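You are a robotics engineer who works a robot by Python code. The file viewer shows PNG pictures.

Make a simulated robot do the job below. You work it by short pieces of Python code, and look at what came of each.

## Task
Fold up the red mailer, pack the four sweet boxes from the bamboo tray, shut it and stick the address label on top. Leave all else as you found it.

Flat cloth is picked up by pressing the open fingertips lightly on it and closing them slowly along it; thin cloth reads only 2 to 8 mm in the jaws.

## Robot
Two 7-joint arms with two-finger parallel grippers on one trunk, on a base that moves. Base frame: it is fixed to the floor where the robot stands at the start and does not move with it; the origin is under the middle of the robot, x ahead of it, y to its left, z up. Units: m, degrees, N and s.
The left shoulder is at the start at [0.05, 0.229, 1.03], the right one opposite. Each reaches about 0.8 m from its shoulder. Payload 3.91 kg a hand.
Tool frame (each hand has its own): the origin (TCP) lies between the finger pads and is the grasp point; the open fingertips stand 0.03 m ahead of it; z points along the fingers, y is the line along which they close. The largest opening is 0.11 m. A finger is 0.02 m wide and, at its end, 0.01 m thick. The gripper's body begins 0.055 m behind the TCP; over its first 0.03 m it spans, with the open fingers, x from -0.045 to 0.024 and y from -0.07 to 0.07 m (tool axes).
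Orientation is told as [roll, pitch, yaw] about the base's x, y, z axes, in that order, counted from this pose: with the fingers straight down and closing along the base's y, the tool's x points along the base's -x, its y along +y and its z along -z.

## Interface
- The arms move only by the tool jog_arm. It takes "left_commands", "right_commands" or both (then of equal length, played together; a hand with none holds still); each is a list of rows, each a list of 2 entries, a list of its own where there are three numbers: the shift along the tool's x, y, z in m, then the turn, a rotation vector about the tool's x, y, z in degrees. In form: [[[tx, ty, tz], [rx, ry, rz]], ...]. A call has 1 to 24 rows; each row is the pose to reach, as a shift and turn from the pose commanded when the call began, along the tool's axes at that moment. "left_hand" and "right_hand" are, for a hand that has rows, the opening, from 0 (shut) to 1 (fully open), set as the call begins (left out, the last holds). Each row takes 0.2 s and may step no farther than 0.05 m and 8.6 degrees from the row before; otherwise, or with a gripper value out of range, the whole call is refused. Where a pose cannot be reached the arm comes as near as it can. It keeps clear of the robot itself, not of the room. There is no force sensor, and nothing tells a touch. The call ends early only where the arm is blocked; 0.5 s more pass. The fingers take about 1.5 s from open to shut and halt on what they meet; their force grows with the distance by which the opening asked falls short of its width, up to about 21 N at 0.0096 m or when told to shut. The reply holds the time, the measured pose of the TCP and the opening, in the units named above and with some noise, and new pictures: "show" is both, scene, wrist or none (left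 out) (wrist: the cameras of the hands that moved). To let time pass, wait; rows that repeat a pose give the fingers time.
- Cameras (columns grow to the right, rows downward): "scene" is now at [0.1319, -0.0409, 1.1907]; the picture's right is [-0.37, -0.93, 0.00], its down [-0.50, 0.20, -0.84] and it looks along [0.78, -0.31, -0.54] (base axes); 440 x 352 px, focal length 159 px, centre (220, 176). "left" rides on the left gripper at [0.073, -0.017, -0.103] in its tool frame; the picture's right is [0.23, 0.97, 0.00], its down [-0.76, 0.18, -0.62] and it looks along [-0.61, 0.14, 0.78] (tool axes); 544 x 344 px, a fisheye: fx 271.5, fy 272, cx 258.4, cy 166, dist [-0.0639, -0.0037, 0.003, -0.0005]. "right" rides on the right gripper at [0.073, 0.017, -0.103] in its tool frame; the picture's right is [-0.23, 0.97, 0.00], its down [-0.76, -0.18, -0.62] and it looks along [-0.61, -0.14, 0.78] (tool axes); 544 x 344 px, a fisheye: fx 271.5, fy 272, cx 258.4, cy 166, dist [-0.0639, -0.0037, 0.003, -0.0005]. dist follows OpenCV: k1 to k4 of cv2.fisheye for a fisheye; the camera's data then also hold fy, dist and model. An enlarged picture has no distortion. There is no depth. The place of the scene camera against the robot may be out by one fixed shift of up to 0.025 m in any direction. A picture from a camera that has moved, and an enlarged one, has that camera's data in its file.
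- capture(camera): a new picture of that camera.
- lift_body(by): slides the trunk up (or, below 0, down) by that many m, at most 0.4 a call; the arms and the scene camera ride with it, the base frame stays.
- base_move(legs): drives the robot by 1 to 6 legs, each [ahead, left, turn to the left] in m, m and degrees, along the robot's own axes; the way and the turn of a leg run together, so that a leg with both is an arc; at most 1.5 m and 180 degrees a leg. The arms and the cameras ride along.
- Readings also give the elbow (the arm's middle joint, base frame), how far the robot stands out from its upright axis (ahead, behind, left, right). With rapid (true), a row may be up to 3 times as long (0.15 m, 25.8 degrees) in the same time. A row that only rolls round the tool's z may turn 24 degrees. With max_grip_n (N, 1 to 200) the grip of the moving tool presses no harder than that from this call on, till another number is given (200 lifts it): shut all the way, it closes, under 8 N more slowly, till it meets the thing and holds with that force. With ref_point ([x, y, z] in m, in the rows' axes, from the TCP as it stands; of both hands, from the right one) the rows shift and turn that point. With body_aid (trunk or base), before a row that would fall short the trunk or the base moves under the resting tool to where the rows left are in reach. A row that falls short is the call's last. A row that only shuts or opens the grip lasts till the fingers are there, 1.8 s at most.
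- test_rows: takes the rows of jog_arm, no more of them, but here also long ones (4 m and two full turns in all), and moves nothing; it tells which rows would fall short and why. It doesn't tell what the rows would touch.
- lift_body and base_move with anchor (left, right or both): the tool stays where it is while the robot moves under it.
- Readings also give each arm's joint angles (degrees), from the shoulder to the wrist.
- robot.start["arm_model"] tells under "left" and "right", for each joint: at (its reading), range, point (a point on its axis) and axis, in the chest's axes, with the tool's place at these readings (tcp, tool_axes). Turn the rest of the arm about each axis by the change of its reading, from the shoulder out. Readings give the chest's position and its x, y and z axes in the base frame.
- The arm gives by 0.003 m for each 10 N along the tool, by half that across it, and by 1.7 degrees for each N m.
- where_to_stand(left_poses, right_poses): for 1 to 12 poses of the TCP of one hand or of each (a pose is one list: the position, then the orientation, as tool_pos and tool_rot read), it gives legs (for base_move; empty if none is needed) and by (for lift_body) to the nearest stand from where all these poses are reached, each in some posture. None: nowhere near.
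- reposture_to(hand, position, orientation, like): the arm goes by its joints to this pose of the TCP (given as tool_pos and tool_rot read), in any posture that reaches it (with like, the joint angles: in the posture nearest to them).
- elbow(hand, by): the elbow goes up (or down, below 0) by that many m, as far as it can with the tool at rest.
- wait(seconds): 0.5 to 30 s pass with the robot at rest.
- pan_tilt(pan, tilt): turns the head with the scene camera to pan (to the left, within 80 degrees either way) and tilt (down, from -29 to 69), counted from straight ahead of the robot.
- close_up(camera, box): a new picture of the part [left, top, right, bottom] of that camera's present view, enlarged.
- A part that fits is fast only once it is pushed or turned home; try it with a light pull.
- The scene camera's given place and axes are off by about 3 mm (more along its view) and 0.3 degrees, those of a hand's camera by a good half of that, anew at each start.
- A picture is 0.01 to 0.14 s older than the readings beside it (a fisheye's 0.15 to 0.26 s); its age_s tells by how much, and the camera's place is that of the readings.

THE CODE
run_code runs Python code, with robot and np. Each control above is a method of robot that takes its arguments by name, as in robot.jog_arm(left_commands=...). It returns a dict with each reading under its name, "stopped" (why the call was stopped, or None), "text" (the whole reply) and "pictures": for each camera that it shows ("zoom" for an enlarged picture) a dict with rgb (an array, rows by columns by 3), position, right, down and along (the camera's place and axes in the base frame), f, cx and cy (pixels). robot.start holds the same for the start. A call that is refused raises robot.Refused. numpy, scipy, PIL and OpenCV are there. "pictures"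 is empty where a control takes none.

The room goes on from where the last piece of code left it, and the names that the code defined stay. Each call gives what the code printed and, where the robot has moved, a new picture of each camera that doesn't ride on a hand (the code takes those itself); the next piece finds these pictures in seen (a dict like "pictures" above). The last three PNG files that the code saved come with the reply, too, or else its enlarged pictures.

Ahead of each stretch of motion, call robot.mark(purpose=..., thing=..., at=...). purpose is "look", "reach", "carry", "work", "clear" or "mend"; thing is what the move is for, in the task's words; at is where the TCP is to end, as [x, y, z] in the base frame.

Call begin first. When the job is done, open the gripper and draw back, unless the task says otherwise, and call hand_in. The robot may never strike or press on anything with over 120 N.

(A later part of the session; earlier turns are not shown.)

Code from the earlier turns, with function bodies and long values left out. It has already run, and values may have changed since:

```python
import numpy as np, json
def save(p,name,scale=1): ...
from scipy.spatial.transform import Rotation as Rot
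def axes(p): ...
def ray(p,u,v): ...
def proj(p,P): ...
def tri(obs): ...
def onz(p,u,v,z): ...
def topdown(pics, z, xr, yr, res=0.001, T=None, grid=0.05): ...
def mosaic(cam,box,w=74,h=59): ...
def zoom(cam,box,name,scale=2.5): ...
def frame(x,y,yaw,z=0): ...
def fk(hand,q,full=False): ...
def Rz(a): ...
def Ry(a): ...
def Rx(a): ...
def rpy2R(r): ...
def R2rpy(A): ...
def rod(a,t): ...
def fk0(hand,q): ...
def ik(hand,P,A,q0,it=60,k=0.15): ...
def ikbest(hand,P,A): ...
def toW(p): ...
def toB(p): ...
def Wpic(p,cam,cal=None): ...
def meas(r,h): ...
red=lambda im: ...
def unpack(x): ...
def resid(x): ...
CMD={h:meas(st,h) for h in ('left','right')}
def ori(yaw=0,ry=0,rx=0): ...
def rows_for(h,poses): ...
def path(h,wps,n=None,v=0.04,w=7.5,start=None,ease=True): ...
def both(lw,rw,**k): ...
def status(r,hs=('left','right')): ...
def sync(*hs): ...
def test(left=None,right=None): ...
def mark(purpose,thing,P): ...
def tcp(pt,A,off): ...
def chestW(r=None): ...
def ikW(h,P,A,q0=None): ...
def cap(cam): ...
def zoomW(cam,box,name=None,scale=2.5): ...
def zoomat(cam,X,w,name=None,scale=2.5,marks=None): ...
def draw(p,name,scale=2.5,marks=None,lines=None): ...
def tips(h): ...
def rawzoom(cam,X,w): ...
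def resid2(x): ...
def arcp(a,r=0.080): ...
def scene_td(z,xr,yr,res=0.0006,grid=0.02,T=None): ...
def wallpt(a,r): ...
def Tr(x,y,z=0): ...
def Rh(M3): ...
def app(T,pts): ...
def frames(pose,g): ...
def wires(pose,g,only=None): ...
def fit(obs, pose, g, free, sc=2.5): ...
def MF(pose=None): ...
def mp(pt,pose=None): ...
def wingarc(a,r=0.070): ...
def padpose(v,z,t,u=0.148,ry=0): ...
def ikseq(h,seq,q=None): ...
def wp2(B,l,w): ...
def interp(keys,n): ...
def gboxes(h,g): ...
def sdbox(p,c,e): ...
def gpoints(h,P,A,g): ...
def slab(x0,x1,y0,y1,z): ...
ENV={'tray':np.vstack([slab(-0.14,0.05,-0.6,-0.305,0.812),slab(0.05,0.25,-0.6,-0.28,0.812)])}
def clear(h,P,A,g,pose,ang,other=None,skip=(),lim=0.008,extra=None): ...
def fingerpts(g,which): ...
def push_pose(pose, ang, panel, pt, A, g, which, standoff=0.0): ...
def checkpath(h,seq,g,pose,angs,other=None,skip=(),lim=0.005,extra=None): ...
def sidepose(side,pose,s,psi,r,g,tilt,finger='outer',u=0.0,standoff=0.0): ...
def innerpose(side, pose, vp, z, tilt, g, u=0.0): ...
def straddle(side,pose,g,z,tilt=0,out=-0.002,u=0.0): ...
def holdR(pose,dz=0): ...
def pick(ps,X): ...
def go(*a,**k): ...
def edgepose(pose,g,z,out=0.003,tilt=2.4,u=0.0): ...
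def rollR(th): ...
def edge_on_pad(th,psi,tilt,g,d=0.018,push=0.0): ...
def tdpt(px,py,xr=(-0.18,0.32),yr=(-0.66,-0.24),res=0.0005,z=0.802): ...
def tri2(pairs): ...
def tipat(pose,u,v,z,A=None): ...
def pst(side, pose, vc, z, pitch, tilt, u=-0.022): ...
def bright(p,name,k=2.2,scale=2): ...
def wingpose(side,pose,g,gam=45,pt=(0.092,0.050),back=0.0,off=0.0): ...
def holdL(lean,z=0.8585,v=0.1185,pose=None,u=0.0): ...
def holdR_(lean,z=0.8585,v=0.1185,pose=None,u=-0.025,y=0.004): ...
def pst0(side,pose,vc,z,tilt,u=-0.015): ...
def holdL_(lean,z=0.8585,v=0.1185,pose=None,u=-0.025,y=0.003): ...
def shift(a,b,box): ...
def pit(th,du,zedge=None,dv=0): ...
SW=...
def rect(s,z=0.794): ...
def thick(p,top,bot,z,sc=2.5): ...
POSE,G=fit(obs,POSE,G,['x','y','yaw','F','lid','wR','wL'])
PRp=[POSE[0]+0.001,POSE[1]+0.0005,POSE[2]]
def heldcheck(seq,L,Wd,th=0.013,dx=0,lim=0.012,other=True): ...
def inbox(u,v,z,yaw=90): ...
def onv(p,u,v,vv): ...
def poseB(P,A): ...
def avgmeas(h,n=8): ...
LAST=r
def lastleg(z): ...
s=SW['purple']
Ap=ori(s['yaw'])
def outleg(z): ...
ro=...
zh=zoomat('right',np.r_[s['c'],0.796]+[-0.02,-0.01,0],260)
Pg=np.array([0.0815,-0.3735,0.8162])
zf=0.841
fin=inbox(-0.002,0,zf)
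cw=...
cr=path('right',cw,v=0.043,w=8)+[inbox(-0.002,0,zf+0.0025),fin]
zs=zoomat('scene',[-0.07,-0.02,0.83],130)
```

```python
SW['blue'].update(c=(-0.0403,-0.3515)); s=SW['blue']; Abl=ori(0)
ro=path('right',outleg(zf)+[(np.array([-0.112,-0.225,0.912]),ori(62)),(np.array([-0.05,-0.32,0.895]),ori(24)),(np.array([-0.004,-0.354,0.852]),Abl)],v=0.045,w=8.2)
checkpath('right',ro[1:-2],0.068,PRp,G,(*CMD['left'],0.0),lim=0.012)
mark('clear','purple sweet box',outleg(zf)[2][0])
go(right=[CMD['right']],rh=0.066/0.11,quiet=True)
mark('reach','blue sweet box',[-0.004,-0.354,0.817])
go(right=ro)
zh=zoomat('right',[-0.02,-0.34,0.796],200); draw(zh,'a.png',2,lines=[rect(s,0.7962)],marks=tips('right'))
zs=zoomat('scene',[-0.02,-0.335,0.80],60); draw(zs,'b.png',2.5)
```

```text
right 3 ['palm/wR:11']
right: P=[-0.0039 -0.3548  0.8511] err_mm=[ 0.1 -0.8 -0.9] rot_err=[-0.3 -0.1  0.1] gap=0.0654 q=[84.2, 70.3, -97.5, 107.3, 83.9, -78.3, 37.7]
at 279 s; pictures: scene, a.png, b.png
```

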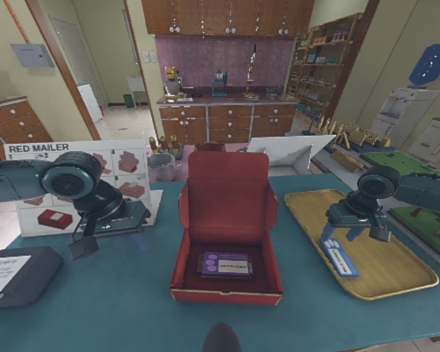

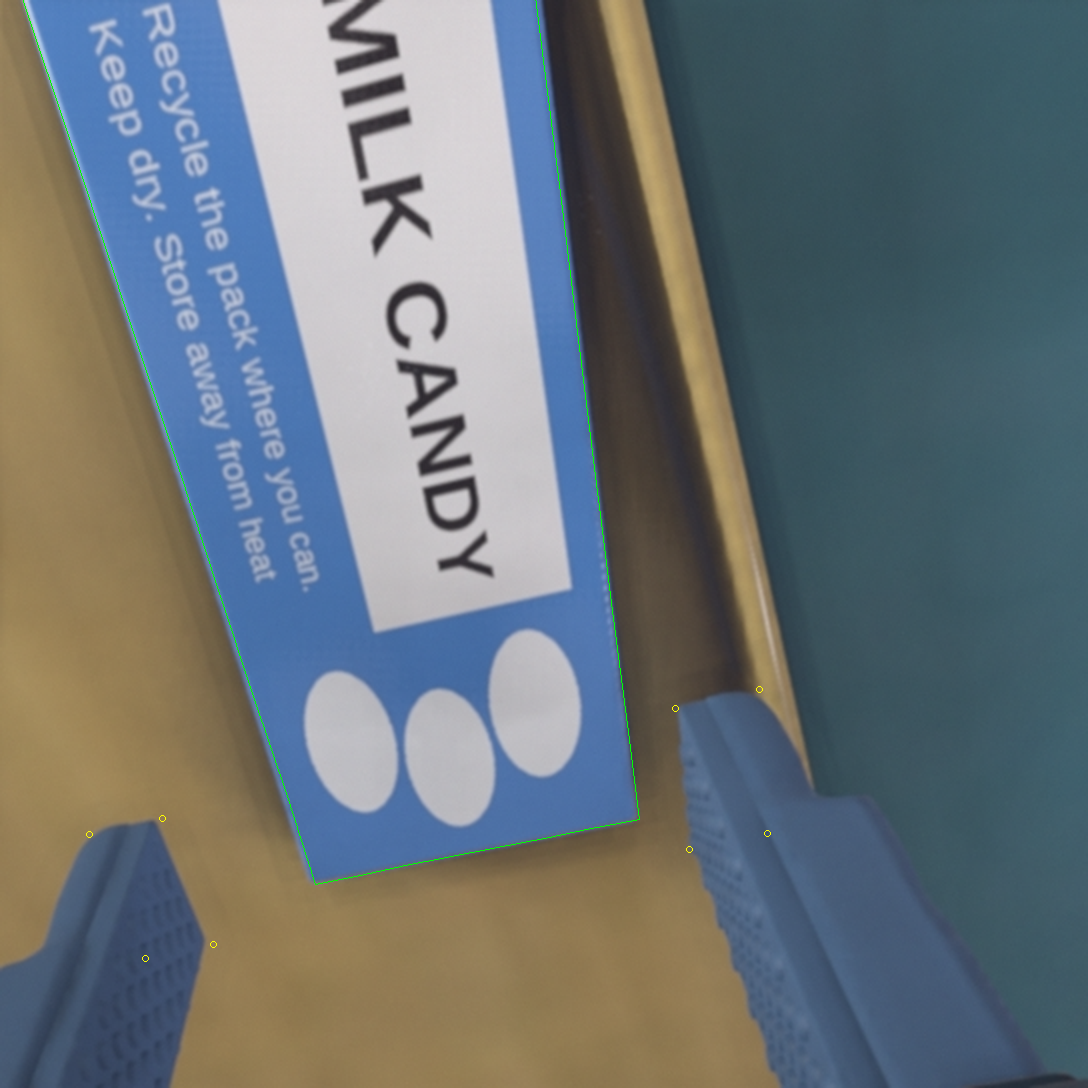

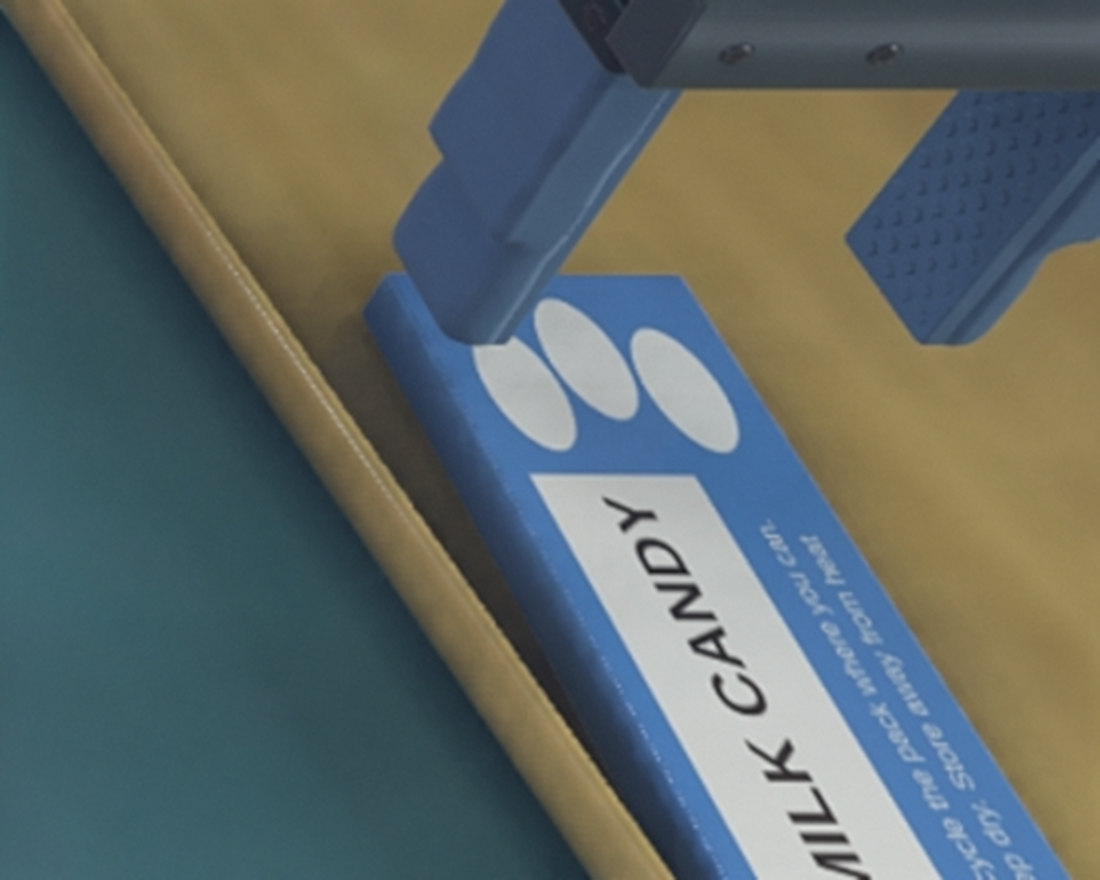

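```python
print([onz(zh,u/2,v/2,0.799).round(4) for u,v in ((752,680),(735,600),(690,400))])
Pg=np.array([-0.002,-0.3526,0.8178])
go(right=path('right',[(Pg+[0,0,0.012],Abl),(Pg,Abl)],n=4),rh=0.0595/0.11)
zh=zoomat('right',[-0.01,-0.335,0.79],150); draw(zh,'a.png',1.6)
go(right=[(Pg,Abl)],rh=0,grip=16)
zh=zoomat('right',[-0.02,-0.34,0.796],240); draw(zh,'b.png',1.6,lines=[rect(s,0.7962)])
```

```text
[array([-0.005 , -0.3087,  0.799 ]), array([-0.0167, -0.3103,  0.799 ]), array([-0.042 , -0.3142,  0.799 ])]
right: P=[-0.0021 -0.3524  0.8182] err_mm=[-0.1  0.2  0.4] rot_err=[-0.3 -0.1  0.1] gap=0.0595 q=[82.3, 68.3, -101.2, 105.0, 82.0, -73.2, 38.1]
right: P=[-0.0021 -0.3523  0.8181] err_mm=[-0.1  0.3  0.3] rot_err=[-0.3 -0.1  0.1] gap=0.0514 q=[82.3, 68.3, -101.2, 105.0, 82.0, -73.2, 38.1]
at 281 s; pictures: scene, a.png, b.png
```

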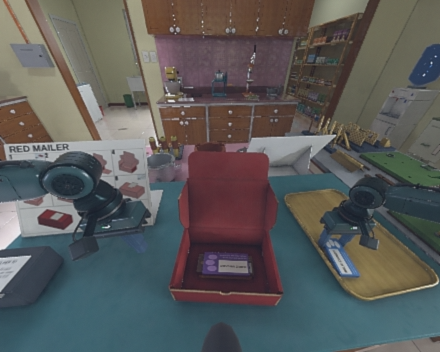

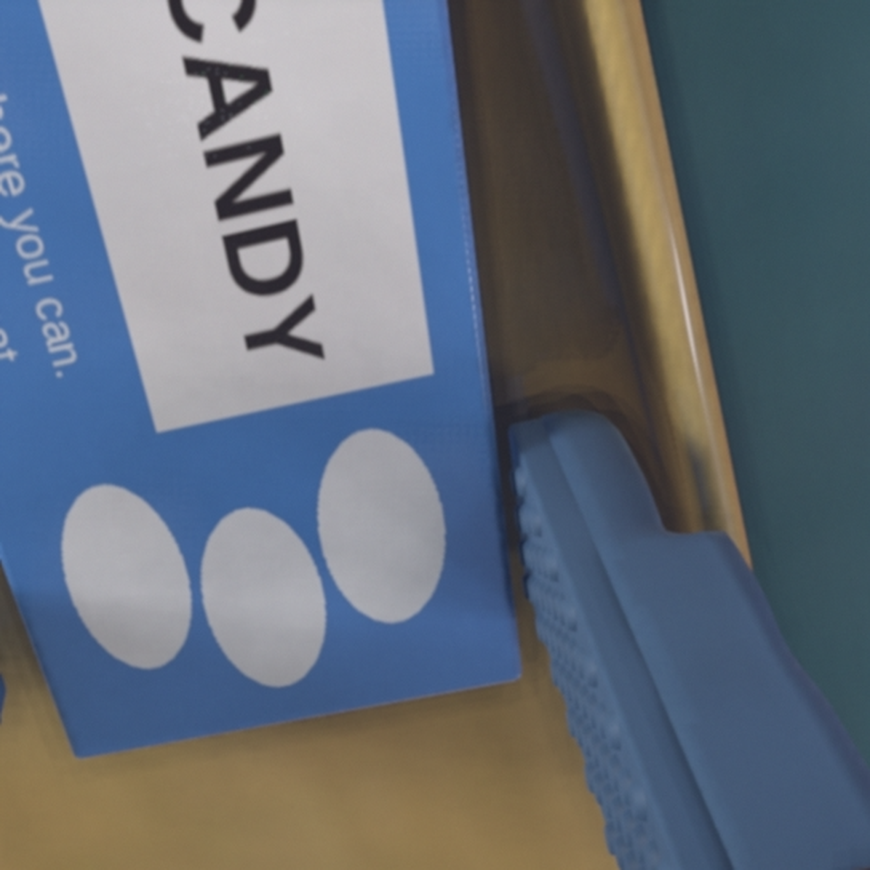

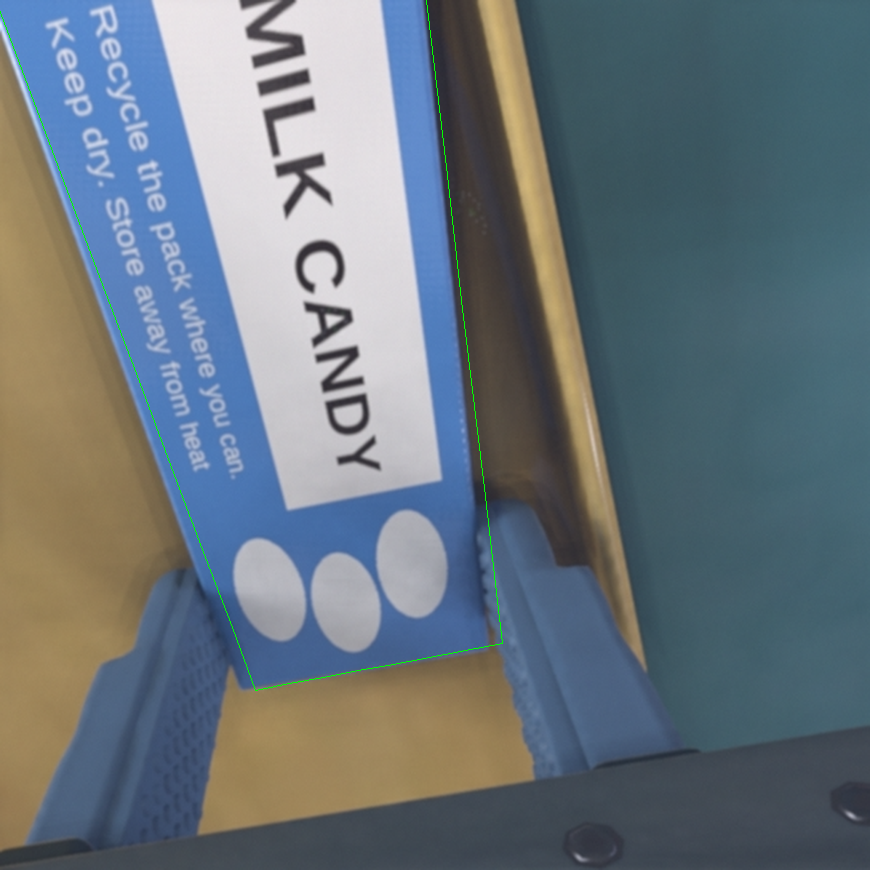

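```python
zf=0.854; fin=inbox(-0.002,0.038,zf)
cw=[(Pg+[0,-0.003,0.035],Abl),(np.array([-0.045,-0.32,0.90]),ori(24)),(np.array([-0.108,-0.23,0.918]),ori(58)),(np.array([-0.118,-0.12,0.918]),ori(82)),inbox(-0.028,0.0,0.914),inbox(-0.007,0.033,0.895),inbox(-0.002,0.038,zf+0.02),inbox(-0.002,0.038,zf+0.006)]
cr=path('right',cw,v=0.04,w=8)+[inbox(-0.002,0.038,zf+0.0025),fin]
checkpath('right',cr[2:],0.051,PRp,G,(*CMD['left'],0.0),lim=0.012); heldcheck(cr[1:],0.11,0.051,dx=0.038)
mark('carry','blue sweet box',fin[0])
go(right=cr)
zs=zoomat('scene',[-0.07,-0.02,0.83],130); draw(zs,'b.png',2.5)
bright(cap('right'),'a.png',1.2,1.6)
```

```text
right: P=[-0.0755  0.0185  0.8547] err_mm=[-0.7  0.1  0.7] rot_err=[-0.2 -0.3  0.1] gap=0.0514 q=[86.5, 11.9, -100.0, 107.3, 83.2, -80.9, 8.6]
at 285 s; pictures: scene, b.png, a.png
```

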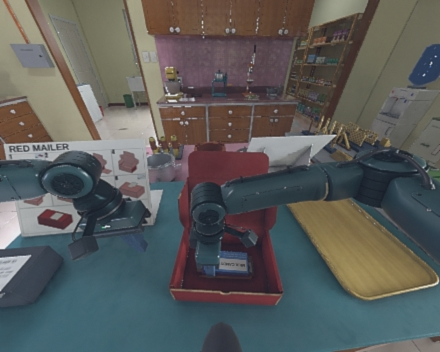

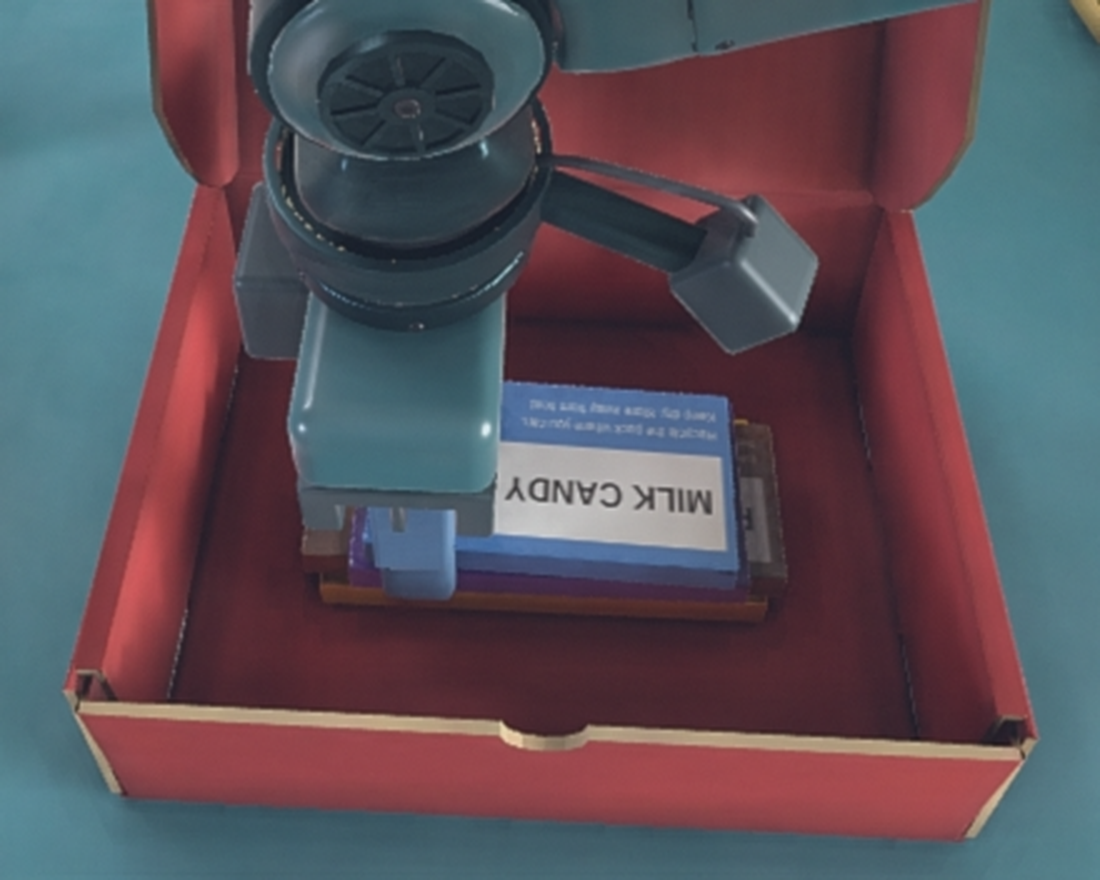

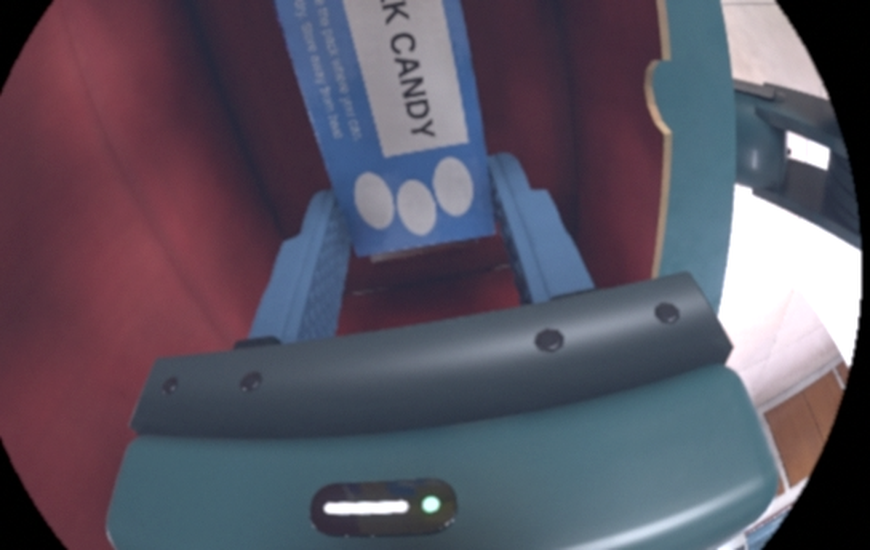

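```python
def gLid(al,tau,g=None):
    g=dict(g or G); g['lid']=180-g['B']-al; g['tuck']=tau; return g
def tuckpose(pose,g,d=0.047,vt=-0.091,off=0.0,back=0.0):
    T=frames(pose,g)['tuck']; z=T[:3,1]; x=-T[:3,0]; A=np.c_[x,np.cross(z,x),z]
    return (app(T,[(d,vt-back,off)])[0]-0.03*z,A)
al0=180-G['B']-G['lid']; print(al0)
keys=[(al0,G['tuck']),(100,40),(88,68),(72,90),(55,99),(40,100),(30,100),(24.5,100)]
gs=[gLid(*k) for k in keys]; tp=[tuckpose(PRp,g) for g in gs]
for k,g,(P,A) in zip(keys,gs,tp): print(k,P.round(3),'tip',(np.linalg.inv(MF(PRp))@np.r_[app(frames(PRp,g)['tuck'],[(0.072,0,0)])[0],1]).round(4)[[0,2]],clear('right',P,A,0.003,PRp,g,skip=('tuck',),lim=0.012))
ap=[inbox(-0.004,0.036,0.90),(np.array([-0.125,-0.06,0.95]),ori(88,rx=15)),(np.array([-0.10,-0.19,1.01]),ori(88,rx=50)),tuckpose(PRp,gs[0],back=0.06)]
for x in ikseq('right',ap+tp): print(x)
print(robot.test_rows(right_commands=rows_for('right',ap+tp))['text'])
print([j['range'] for j in robot.start['arm_model']['right']['joints']] if 'joints' in robot.start['arm_model']['right'] else robot.start['arm_model']['right'])
```

```text
109.71964750709692
(np.float64(109.71964750709692), np.float64(9.307554278078713)) [ 0.061 -0.146  1.047] tip [0.1454 1.0714] []
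(100, 40) [ 0.005 -0.144  1.048] tip [0.0718 1.0694] []
(88, 68) [-0.047 -0.142  1.025] tip [0.0088 1.0339] []
(72, 90) [-0.089 -0.14   0.987] tip [-0.0331  0.9797] ['f+mid/wR:6']
(55, 99) [-0.118 -0.139  0.95 ] tip [-0.0561  0.9322] ['f+mid/wR:2']
(40, 100) [-0.136 -0.138  0.915] tip [-0.0692  0.8934] ['f+mid/wR:2']
(30, 100) [-0.144 -0.138  0.89 ] tip [-0.0728  0.8667] ['f+mid/wR:2']
(24.5, 100) [-0.146 -0.138  0.876] tip [-0.0728  0.8518] ['f-tip/F:8', 'f+mid/eFR:4', 'f+mid/wR:2', 'f+mid/sR:1', 'f+mid/tR:1', 'f+mid/iR:1', 'j6/tray:3']
(array([ 93.,  12., -98., 109.,  91., -82.,   9.]), np.float64(0.0), 33)
(array([ 93.,  38., -89., 134.,  92., -75.,   8.]), np.float64(0.0), 10)
(array([ 71.,  84., -67., 131., 129., -60., -51.]), np.float64(0.0), 13)
(array([ 32.,  37.,  -8.,  91., 126., -82., -51.]), np.float64(0.0), 33)
(array([ 33.,  27.,  -7.,  95., 115., -79., -45.]), np.float64(0.0), 36)
(array([ 23.,  28.,  -2., 109., 115., -78., -80.]), np.float64(0.0), 35)
(array([  11.,   25.,    5.,  119.,  113.,  -80., -120.]), np.float64(0.0), 25)
(array([   1.,   16.,   12.,  125.,  108.,  -88., -161.]), np.float64(0.0), 11)
(array([  -0.,   -9.,   26.,  126.,   97., -115., -172.]), np.float64(59.5), 0)
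(array([  -6.,  -11.,   27.,  125.,   95., -115., -172.]), np.float64(143.6), 0)
(array([  -9.,  -11.,   27.,  122.,   94., -115., -172.]), np.float64(199.2), 0)
(array([ -11.,  -11.,   26.,  120.,   93., -115., -172.]), np.float64(229.7), 0)
right hand would fall short: row 9, 10, 11, 12 (row 9: joint 7 at its end (1 is at the shoulder); short by 0.025 m and 15.0 degrees; another posture of the arm reaches the last pose; with body_aid the robot looks for a place from which the rows are in reach)
{'at': [-0.42, 113.68, 16.03, 100.84, 116.54, -99.53, 16.47], 'range': [[-66.0, 170.0], [-23.0, 147.0], [-147.0, 147.0], [2.0, 144.0], [-164.0, 164.0], [-115.0, 115.0], [-172.0, 172.0]], 'point': [[0.05, -0.1646, 0.0], [0.05, -0.229, 0.0], [0.0503, -0.3142, 0.0373], [0.0702, -0.5107, 0.1294], [0.1646, -0.5013, 0.1541], [0.3574, -0.4439, 0.188], [0.3574, -0.4439, 0.133]], 'axis': [[0.0, -1.0, 0.0], [-1.0, 0.0, 0.0074], [0.003, -0.9158, 0.4016], [-0.2696, 0.386, 0.8822], [0.9452, 0.2811, 0.1659], [0.2851, -0.9585, -0.0001], [0.0003, 0.0001, -1.0]], 'slides': [False, False, False, False, False, False, False], 'tcp': [0.3575, -0.4439, -0.002], 'tool_axes': [[-1.0, -0.0017, -0.0003], [-0.0017, 1.0, 0.0001], [0.0003, 0.0001, -1.0]]}
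at 285 s; pictures: scene
```

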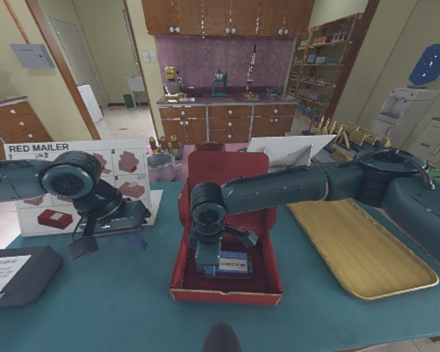

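```python
def tuckpose(pose,g,d=0.051,vt=-0.091,off=0.0,back=0.0,gam=12):
    T=frames(pose,g)['tuck']; c,s=np.cos(np.radians(gam)),np.sin(np.radians(gam))
    z=T[:3,:3]@[s,c,0]; x=T[:3,:3]@[c,-s,0]; A=np.c_[x,np.cross(z,x),z]
    return (app(T,[(d,vt,off)])[0]-(0.03+back)*z,A)
ENV0=dict(ENV); t=ENV['tray'].copy(); t[:,2]=0.801; ENV['tray']=t
keys=[(al0,G['tuck']),(100,38),(88,64),(72,86),(55,97),(40,99),(30,99),(24.5,99)]
gs=[gLid(*k) for k in keys]; tp=[tuckpose(PRp,g) for g in gs]
for k,g,(P,A) in zip(keys,gs,tp): print(k,P.round(3),'tip',(np.linalg.inv(MF(PRp))@np.r_[app(frames(PRp,g)['tuck'],[(0.072,0,0)])[0],1]).round(4)[[0,2]],clear('right',P,A,0.003,PRp,g,skip=('tuck',),lim=0.03))
apk=[inbox(-0.004,0.037,0.895),(np.array([-0.118,-0.03,0.935]),ori(70,rx=4)),(np.array([-0.125,-0.14,0.975]),ori(25,rx=25)),(np.array([-0.07,-0.215,1.015]),ori(-25,rx=58)),(np.array([0.02,-0.225,1.035]),ori(-68,rx=88)),tuckpose(PRp,gs[0],back=0.045)]
for x in ikseq('right',apk+tp): print(x)
print(robot.test_rows(right_commands=rows_for('right',apk+tp))['text'])
ap=path('right',apk,v=0.045,w=8.3); print(len(ap))
checkpath('right',ap,[0.066,0.06,0.05]+[0.034]*len(ap),PRp,G,(*CMD['left'],0.0),lim=0.02)
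```

```text
(np.float64(109.71964750709692), np.float64(9.307554278078713)) [ 0.061 -0.146  1.045] tip [0.1454 1.0714] []
(100, 38) [ 0.007 -0.144  1.047] tip [0.074  1.0706] []
(88, 64) [-0.044 -0.141  1.027] tip [0.0107 1.0385] ['f-mid/wR:22']
(72, 86) [-0.088 -0.14   0.991] tip [-0.0345  0.9846] ['f-mid/wR:8']
(55, 97) [-0.117 -0.138  0.952] tip [-0.0578  0.934 ] ['f-mid/wR:1']
(40, 99) [-0.136 -0.138  0.917] tip [-0.0703  0.894 ] ['f-mid/wR:1']
(30, 99) [-0.144 -0.137  0.893] tip [-0.074   0.8671] ['f+tip/F:20', 'f-mid/eFR:18', 'f-mid/wR:1', 'f-mid/sR:16', 'f-mid/tR:15', 'f-mid/iR:15']
(24.5, 99) [-0.146 -0.137  0.878] tip [-0.074   0.8522] ['f+tip/F:5', 'f-mid/eFR:6', 'f-mid/wR:1', 'f-mid/sR:3', 'f-tip/tR:2', 'f-tip/iR:2', 'table:22']
(array([ 93.,  12., -99., 109.,  90., -82.,   9.]), np.float64(0.0), 33)
(array([ 98.,  24., -96., 125.,  94., -80.,  31.]), np.float64(0.0), 19)
(array([ 87.,  64., -80., 140., 102., -72.,  50.]), np.float64(0.0), 4)
(array([ 64.,  84., -63., 122., 139., -61.,  49.]), np.float64(0.0), 22)
(array([ 26.,  43.,  -6.,  96., 131., -83.,  94.]), np.float64(0.0), 32)
(array([ 26.,  27.,  -1.,  92., 126., -79., 126.]), np.float64(0.0), 36)
(array([ 27.,  24.,  -5.,  95., 122., -74., 128.]), np.float64(0.0), 41)
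(array([ 23.,  22.,  -1., 102., 122., -82.,  94.]), np.float64(0.0), 33)
(array([ 17.,  27.,  -2., 110., 124., -84.,  57.]), np.float64(0.0), 31)
(array([  8.,  34.,  -3., 118., 122., -82.,  17.]), np.float64(0.0), 26)
(array([ -2.,  38.,  -2., 124., 118., -78., -15.]), np.float64(0.0), 20)
(array([-11.,  39.,  -1., 126., 114., -74., -38.]), np.float64(0.0), 18)
(array([-15.,  39.,  -1., 126., 112., -72., -52.]), np.float64(0.0), 18)
(array([-17.,  39.,  -2., 125., 111., -71., -59.]), np.float64(0.0), 19)
every row is in reach
28
at 285 s; pictures: scene
```

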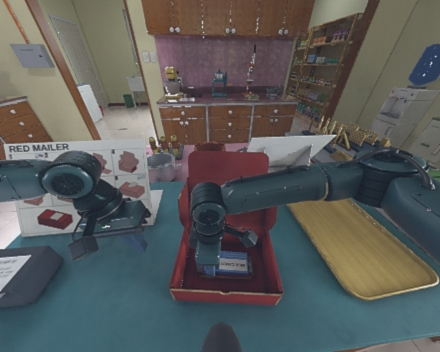

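```python
E0=tuckpose(PRp,gs[0],vt=-0.0925,back=0.048)
S_=inbox(-0.006,0.035,0.90)
rv=Rot.from_matrix(E0[1]@S_[1].T).as_rotvec(); print(np.degrees(np.linalg.norm(rv)),rv/np.linalg.norm(rv))
def og(t,rv=rv): return Rot.from_rotvec(rv*t).as_matrix()@S_[1]
for sgn,rv_ in (('direct',rv),('other',rv*(1-2*np.pi/np.linalg.norm(rv)))):
    apk=[(np.array([-0.108,-0.03,0.94]),og(0.12,rv_)),(np.array([-0.108,-0.13,0.985]),og(0.35,rv_)),(np.array([-0.06,-0.20,1.015]),og(0.6,rv_)),(np.array([0.015,-0.215,1.033]),og(0.85,rv_)),E0]
    print(sgn,[a[1][:,2].round(2) for a in apk])
    for x in ikseq('right',[S_]+apk): print(x)
```

```text
171.91270152834483 [ 0.0248 -0.7776  0.6283]
direct [array([ 0.27,  0.04, -0.96]), array([ 0.67,  0.27, -0.7 ]), array([ 0.74,  0.62, -0.26]), array([0.4 , 0.91, 0.11]), array([0.08, 0.98, 0.2 ])]
(array([ 93.,  13., -98., 110.,  91., -82.,   9.]), np.float64(0.0), 33)
(array([ 105.,   20., -101.,  131.,   81.,  -80.,   12.]), np.float64(0.0), 13)
(array([ 94.,  62., -94., 144.,  44., -81., -22.]), np.float64(134.8), 0)
(array([ 68.,  98., -86., 144.,   3., -13., -48.]), np.float64(54.7), 0)
(array([ 73.,  82., -92., 115.,  23.,  38., -96.]), np.float64(0.0), 29)
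(array([ 61.,  63., -73.,  91.,   6.,  61., -96.]), np.float64(0.0), 53)
other [array([-0.3 ,  0.03, -0.95]), array([-0.72,  0.27, -0.64]), array([-0.74,  0.66, -0.16]), array([-0.3 ,  0.94,  0.17]), array([0.08, 0.98, 0.2 ])]
(array([ 93.,  13., -98., 110.,  91., -82.,   9.]), np.float64(0.0), 33)
(array([ 94.,  23., -94., 112., 110., -86.,  14.]), np.float64(0.0), 29)
(array([ 83.,  44., -83., 105., 136., -99.,  23.]), np.float64(0.0), 16)
(array([  56.,   49.,  -53.,   88.,  151., -109.,   54.]), np.float64(0.0), 6)
(array([  32.,   32.,   -8.,   83.,  139., -100.,  103.]), np.float64(0.0), 15)
(array([ 25.,  27.,  -0.,  91., 126., -80., 126.]), np.float64(0.0), 35)
at 285 s; pictures: none, as the robot has not moved
```

```python
ex=path('right',[inbox(-0.003,0.038,0.875),S_],n=3)
apk=[(np.array([-0.122,-0.03,0.94]),ori(66,ry=3,rx=6)),(np.array([-0.132,-0.125,0.98]),ori(25,ry=12,rx=26)),(np.array([-0.08,-0.205,1.015]),ori(-25,ry=12,rx=58)),(np.array([0.015,-0.218,1.035]),ori(-66,ry=6,rx=88)),E0]
ap=path('right',apk,v=0.045,w=8.3,start=S_,ease=False); print(len(ap))
full=path('right',[inbox(-0.003,0.038,0.875),S_]+apk,v=0.045,w=8.3); print(len(full))
for x in ikseq('right',full)[::3]: print(x)
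checkpath('right',full,[0.066]*4+[0.05]+[0.034]*len(full),PRp,G,(*CMD['left'],0.0),lim=0.02)
test(right=full)
```

```text
25
27
(array([ 90.,  12., -99., 108.,  88., -81.,   9.]), np.float64(0.0), 34)
(array([ 97.,  25., -95., 124.,  96., -79.,  32.]), np.float64(0.0), 20)
(array([ 91.,  43., -85., 131., 105., -78.,  41.]), np.float64(0.0), 13)
(array([ 80.,  61., -73., 132., 114., -77.,  46.]), np.float64(0.0), 12)
(array([ 62.,  71., -55., 125., 127., -79.,  48.]), np.float64(0.0), 19)
(array([ 33.,  66., -23., 116., 130., -83.,  61.]), np.float64(0.0), 28)
(array([ 29.,  50., -12., 102., 131., -91.,  79.]), np.float64(0.0), 24)
(array([ 29.,  37.,  -4.,  93., 129., -91.,  97.]), np.float64(0.0), 24)
(array([ 27.,  29.,  -0.,  90., 126., -85., 118.]), np.float64(0.0), 30)
TEST 27 right hand would fall short: row 23 (row 23: joint 5, 6 at its end (1 is at the shoulder); short by 0.008 m and 282.0 degrees; another posture of the arm reaches the last pose; with body_aid the robot looks for a place from which the rows are in reach)
at 285 s; pictures: scene
```

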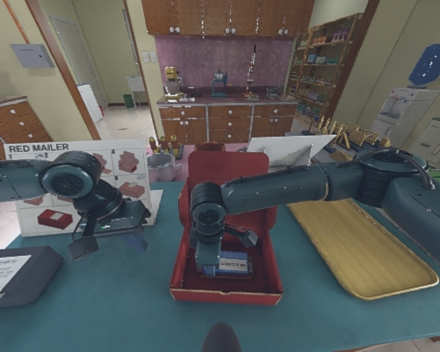

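```python
mark('clear','blue sweet box',S_[0])
go(right=[CMD['right']],rh=0.066/0.11,quiet=True)
go(right=full[:6],quiet=True)
mark('reach','tuck flap of the red mailer lid',tuckpose(PRp,gs[0],vt=-0.0925)[0])
t=robot.test_rows(right_commands=rows_for('right',full[6:]))['text']; print(t)
assert 'every row' in t
go(right=full[6:],rh=0.034/0.11)
f=frames(PRp,G)
z=zoomat('right',app(f['tuck'],[(0.03,-0.1055)])[0],200); q=dict(z); q['rgb']=np.clip(z['rgb']*1.3,0,255).astype(np.uint8)
draw(q,'a.png',2,lines=wires(PRp,G,['tuck','lid','wR']),marks=tips('right'))
zs=zoomat('scene',[-0.02,-0.02,0.93],250); draw(zs,'b.png',2.5,lines=wires(POSE,G,['lid','wL','wR','tuck','B','F']))
```

```text
every row is in reach
right: P=[ 0.0554 -0.1934  1.0339] err_mm=[-1.6  0.7 -0.9] rot_err=[ 0.1 -0.1 -0.1] gap=0.0339 q=[39.3, 55.5, -40.3, 91.8, 165.0, -61.9, 99.6]
at 292 s; pictures: scene, a.png, b.png
```

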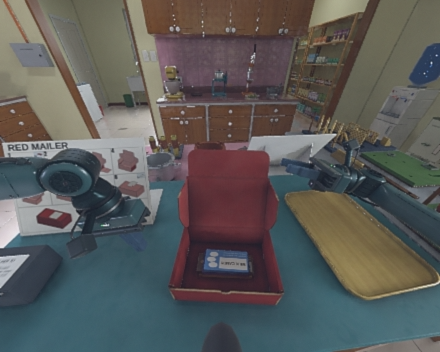

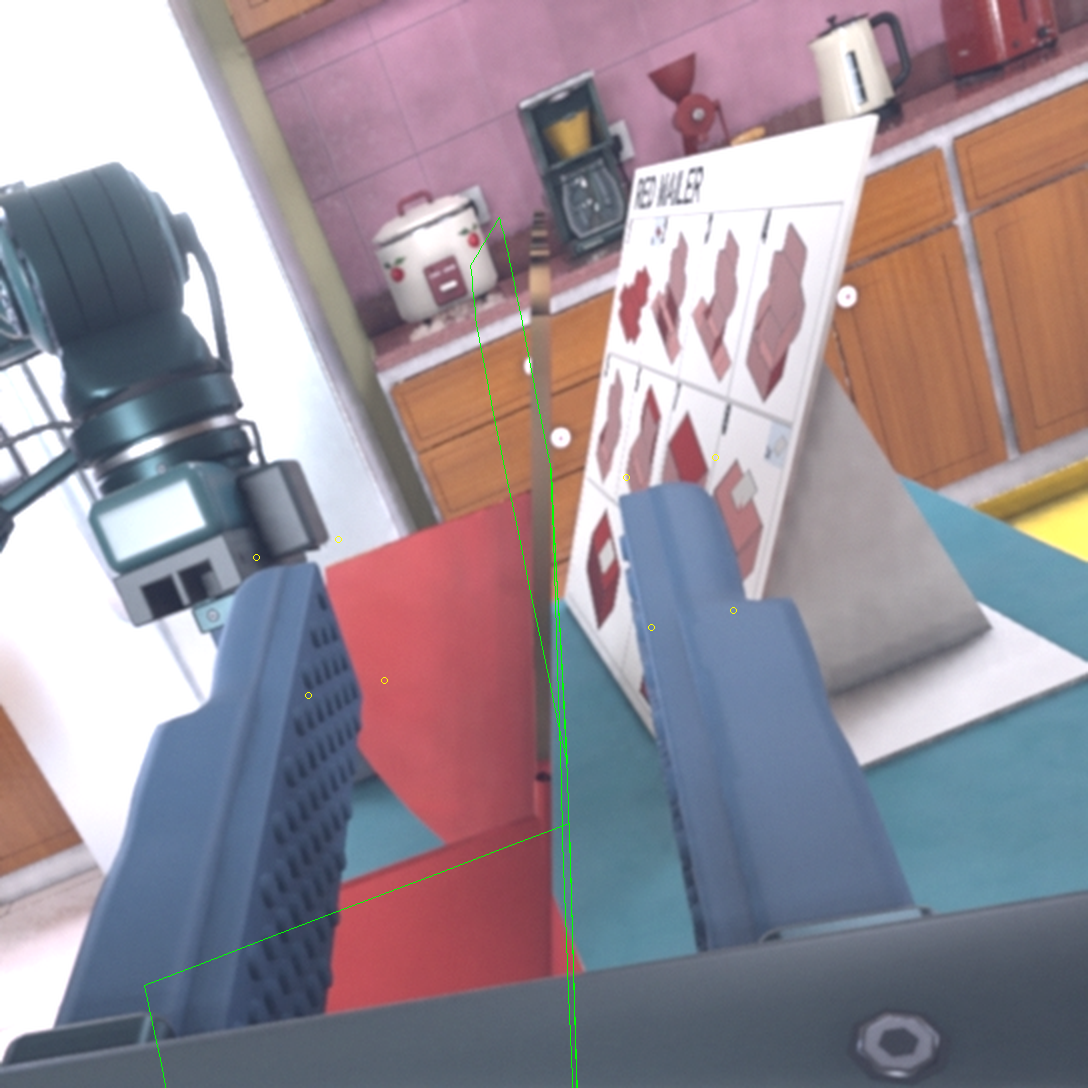

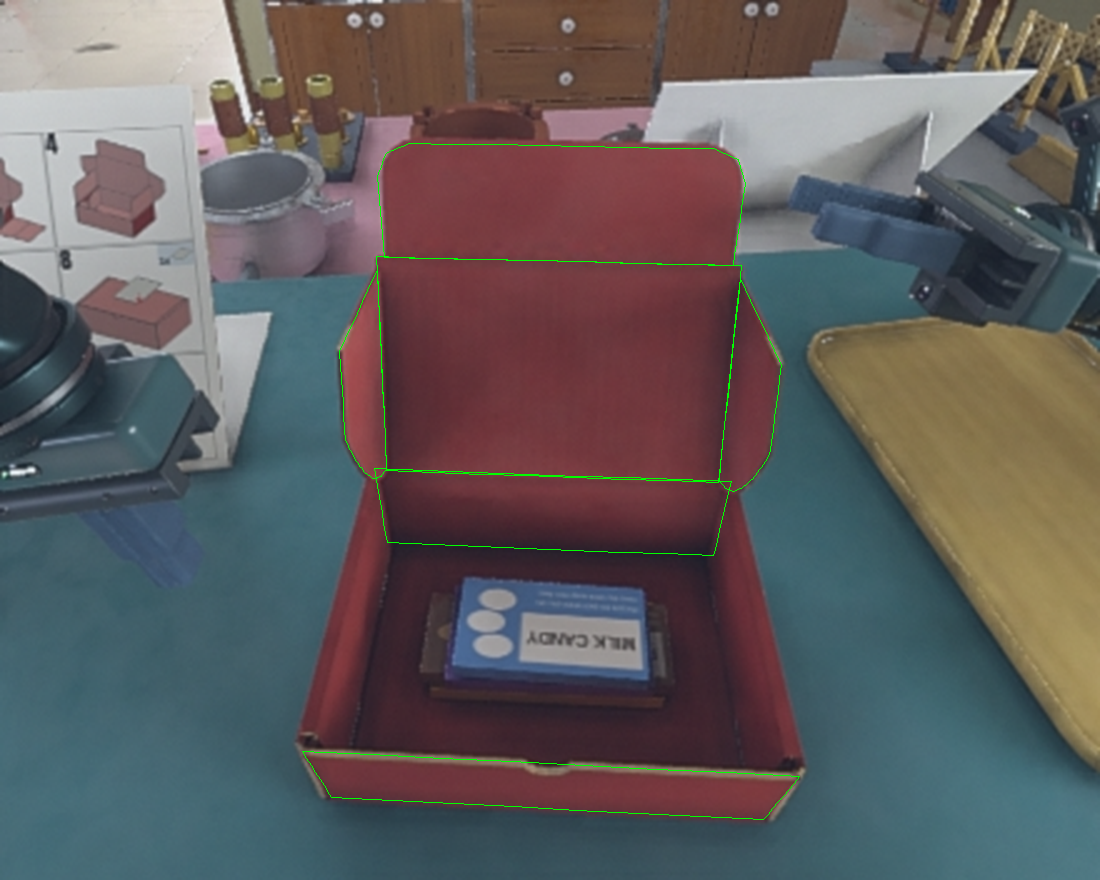

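```python
obs=[(z,'tuck',(0.0015,-0.1055,0),(542,765),2),(z,'tuck',(0.052,-0.1055,0),(540,313),2),(z,'tuck',(0.072,-0.0855,0),(539,212),2),(z,'wR',(0.142,0,0.0013),(535,815),2),(z,'wL',(0.118,0.07,0),(327,570),2)]
_,G1=fit(obs,PRp,G,['lid','tuck'])
_,G2=fit(obs,PRp,G,['lid','tuck','B'])
G['lid'],G['tuck']=G1['lid'],G1['tuck']; al0=180-G['B']-G['lid']; print(al0)
keys=[(al0,G['tuck']),(102,34),(90,62),(73,85),(55,96),(40,98.5)]
gs=[gLid(*k) for k in keys]; tp=[tuckpose(PRp,g,vt=-0.0925) for g in gs]
print(robot.test_rows(right_commands=rows_for('right',tp))['text'])
print(LAST['right_elbow'],toW(LAST['right_elbow']))
for x in ikseq('right',tp): print(x)
```

```text
fit [-0.0744 -0.0197 -2.3924] {'lid': -14.6, 'tuck': -3.2} res [  1.  -9.   2. 109.   2.  42.  11.   6.   2.  12.]
fit [-0.0744 -0.0197 -2.3924] {'lid': -2.7, 'tuck': -7.0, 'B': 78.4} res [  2. -19.   2.  96.   1.  30.  16.  -4.  11.  20.]
108.31612739975614
every row is in reach
[0.2766, -0.9444, 0.9762] [-0.2425 -0.4825  0.9762]
(array([ 28.,  31., -11.,  96., 128., -66., 136.]), np.float64(0.0), 36)
(array([ 24.,  23.,  -1., 101., 123., -81., 100.]), np.float64(0.0), 34)
(array([ 18.,  26.,  -1., 109., 124., -84.,  62.]), np.float64(0.0), 31)
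(array([  9.,  34.,  -2., 118., 123., -83.,  20.]), np.float64(0.0), 26)
(array([ -2.,  38.,  -1., 124., 119., -78., -14.]), np.float64(0.0), 20)
(array([-11.,  40.,  -0., 127., 115., -75., -36.]), np.float64(0.0), 17)
at 292 s; pictures: scene
```

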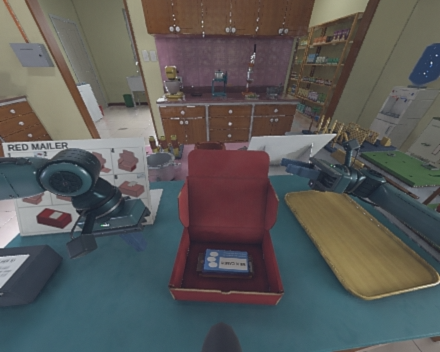

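```python
obs=[(z,'tuck',(0.0015,-0.1055,0),(542,765),2),(z,'tuck',(0.066,-0.0995,0),(540,313),2),(z,'tuck',(0.072,0.0855,0),(539,212),2),(z,'wR',(0.142,0,0.0013),(535,815),2),(z,'wL',(0.118,0.07,0),(327,570),2)]
_,G1=fit(obs,PRp,G,['lid','tuck'])
G['lid'],G['tuck']=G1['lid'],G1['tuck']; al0=180-G['B']-G['lid']; print(al0)
draw(q,'a.png',2,lines=wires(PRp,G,['tuck','lid','wR','wL']),marks=tips('right'))
```

```text
fit [-0.0744 -0.0197 -2.3924] {'lid': -14.3, 'tuck': -4.1} res [-4. -9.  1. -4. -1. -0.  6.  6.  0. 13.]
108.0155590538448
at 292 s; pictures: a.png
```

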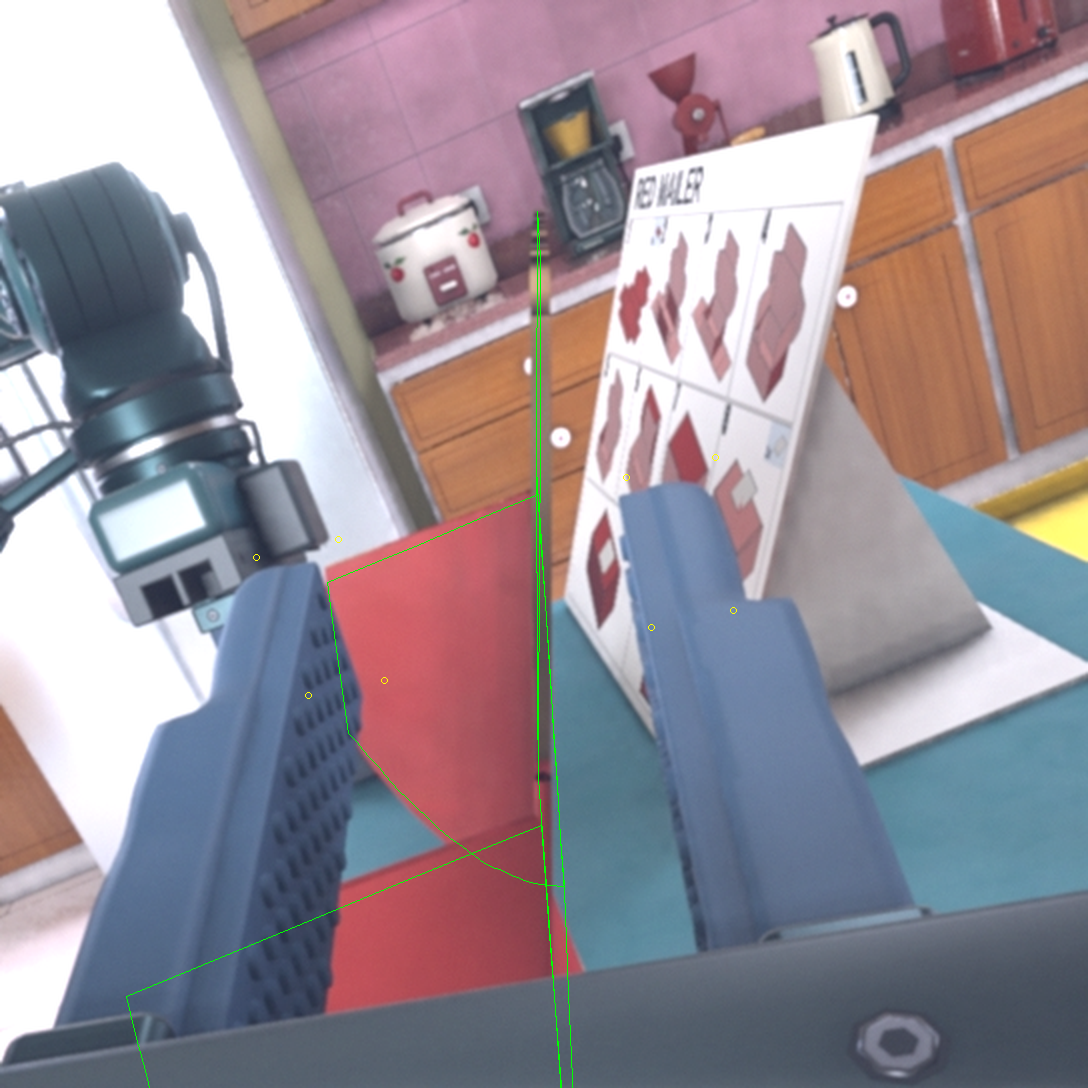

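```python
T0=tuckpose(PRp,G,vt=-0.0925)
rows=path('right',[tuckpose(PRp,G,vt=-0.0925,back=0.02),T0],n=4)
go(right=rows,rh=0.016/0.11,grip=200)
go(right=[T0],rh=0)
f=frames(PRp,G)
z=zoomat('right',app(f['tuck'],[(0.04,-0.1055)])[0],200); q=dict(z); q['rgb']=np.clip(z['rgb']*1.1,0,255).astype(np.uint8)
draw(q,'a.png',2,lines=wires(PRp,G,['tuck','lid','wR']),marks=tips('right'))
zs=zoomat('scene',app(f['tuck'],[(0.04,-0.1)])[0],60); draw(zs,'b.png',2.5,lines=wires(POSE,G,['lid','wR','tuck']),marks=tips('right'))
```

```text
right: P=[ 0.0635 -0.1462  1.0441] err_mm=[-1.8  1.3  0.6] rot_err=[-0.3 -0.4  0. ] gap=0.016 q=[36.8, 47.2, -33.7, 95.9, 151.6, -54.5, 120.5]
right: P=[ 0.0636 -0.1461  1.0439] err_mm=[-1.7  1.3  0.4] rot_err=[-0.3 -0.4  0. ] gap=0.0021 q=[36.8, 47.3, -33.7, 95.9, 151.6, -54.5, 120.5]
at 294 s; pictures: scene, a.png, b.png
```

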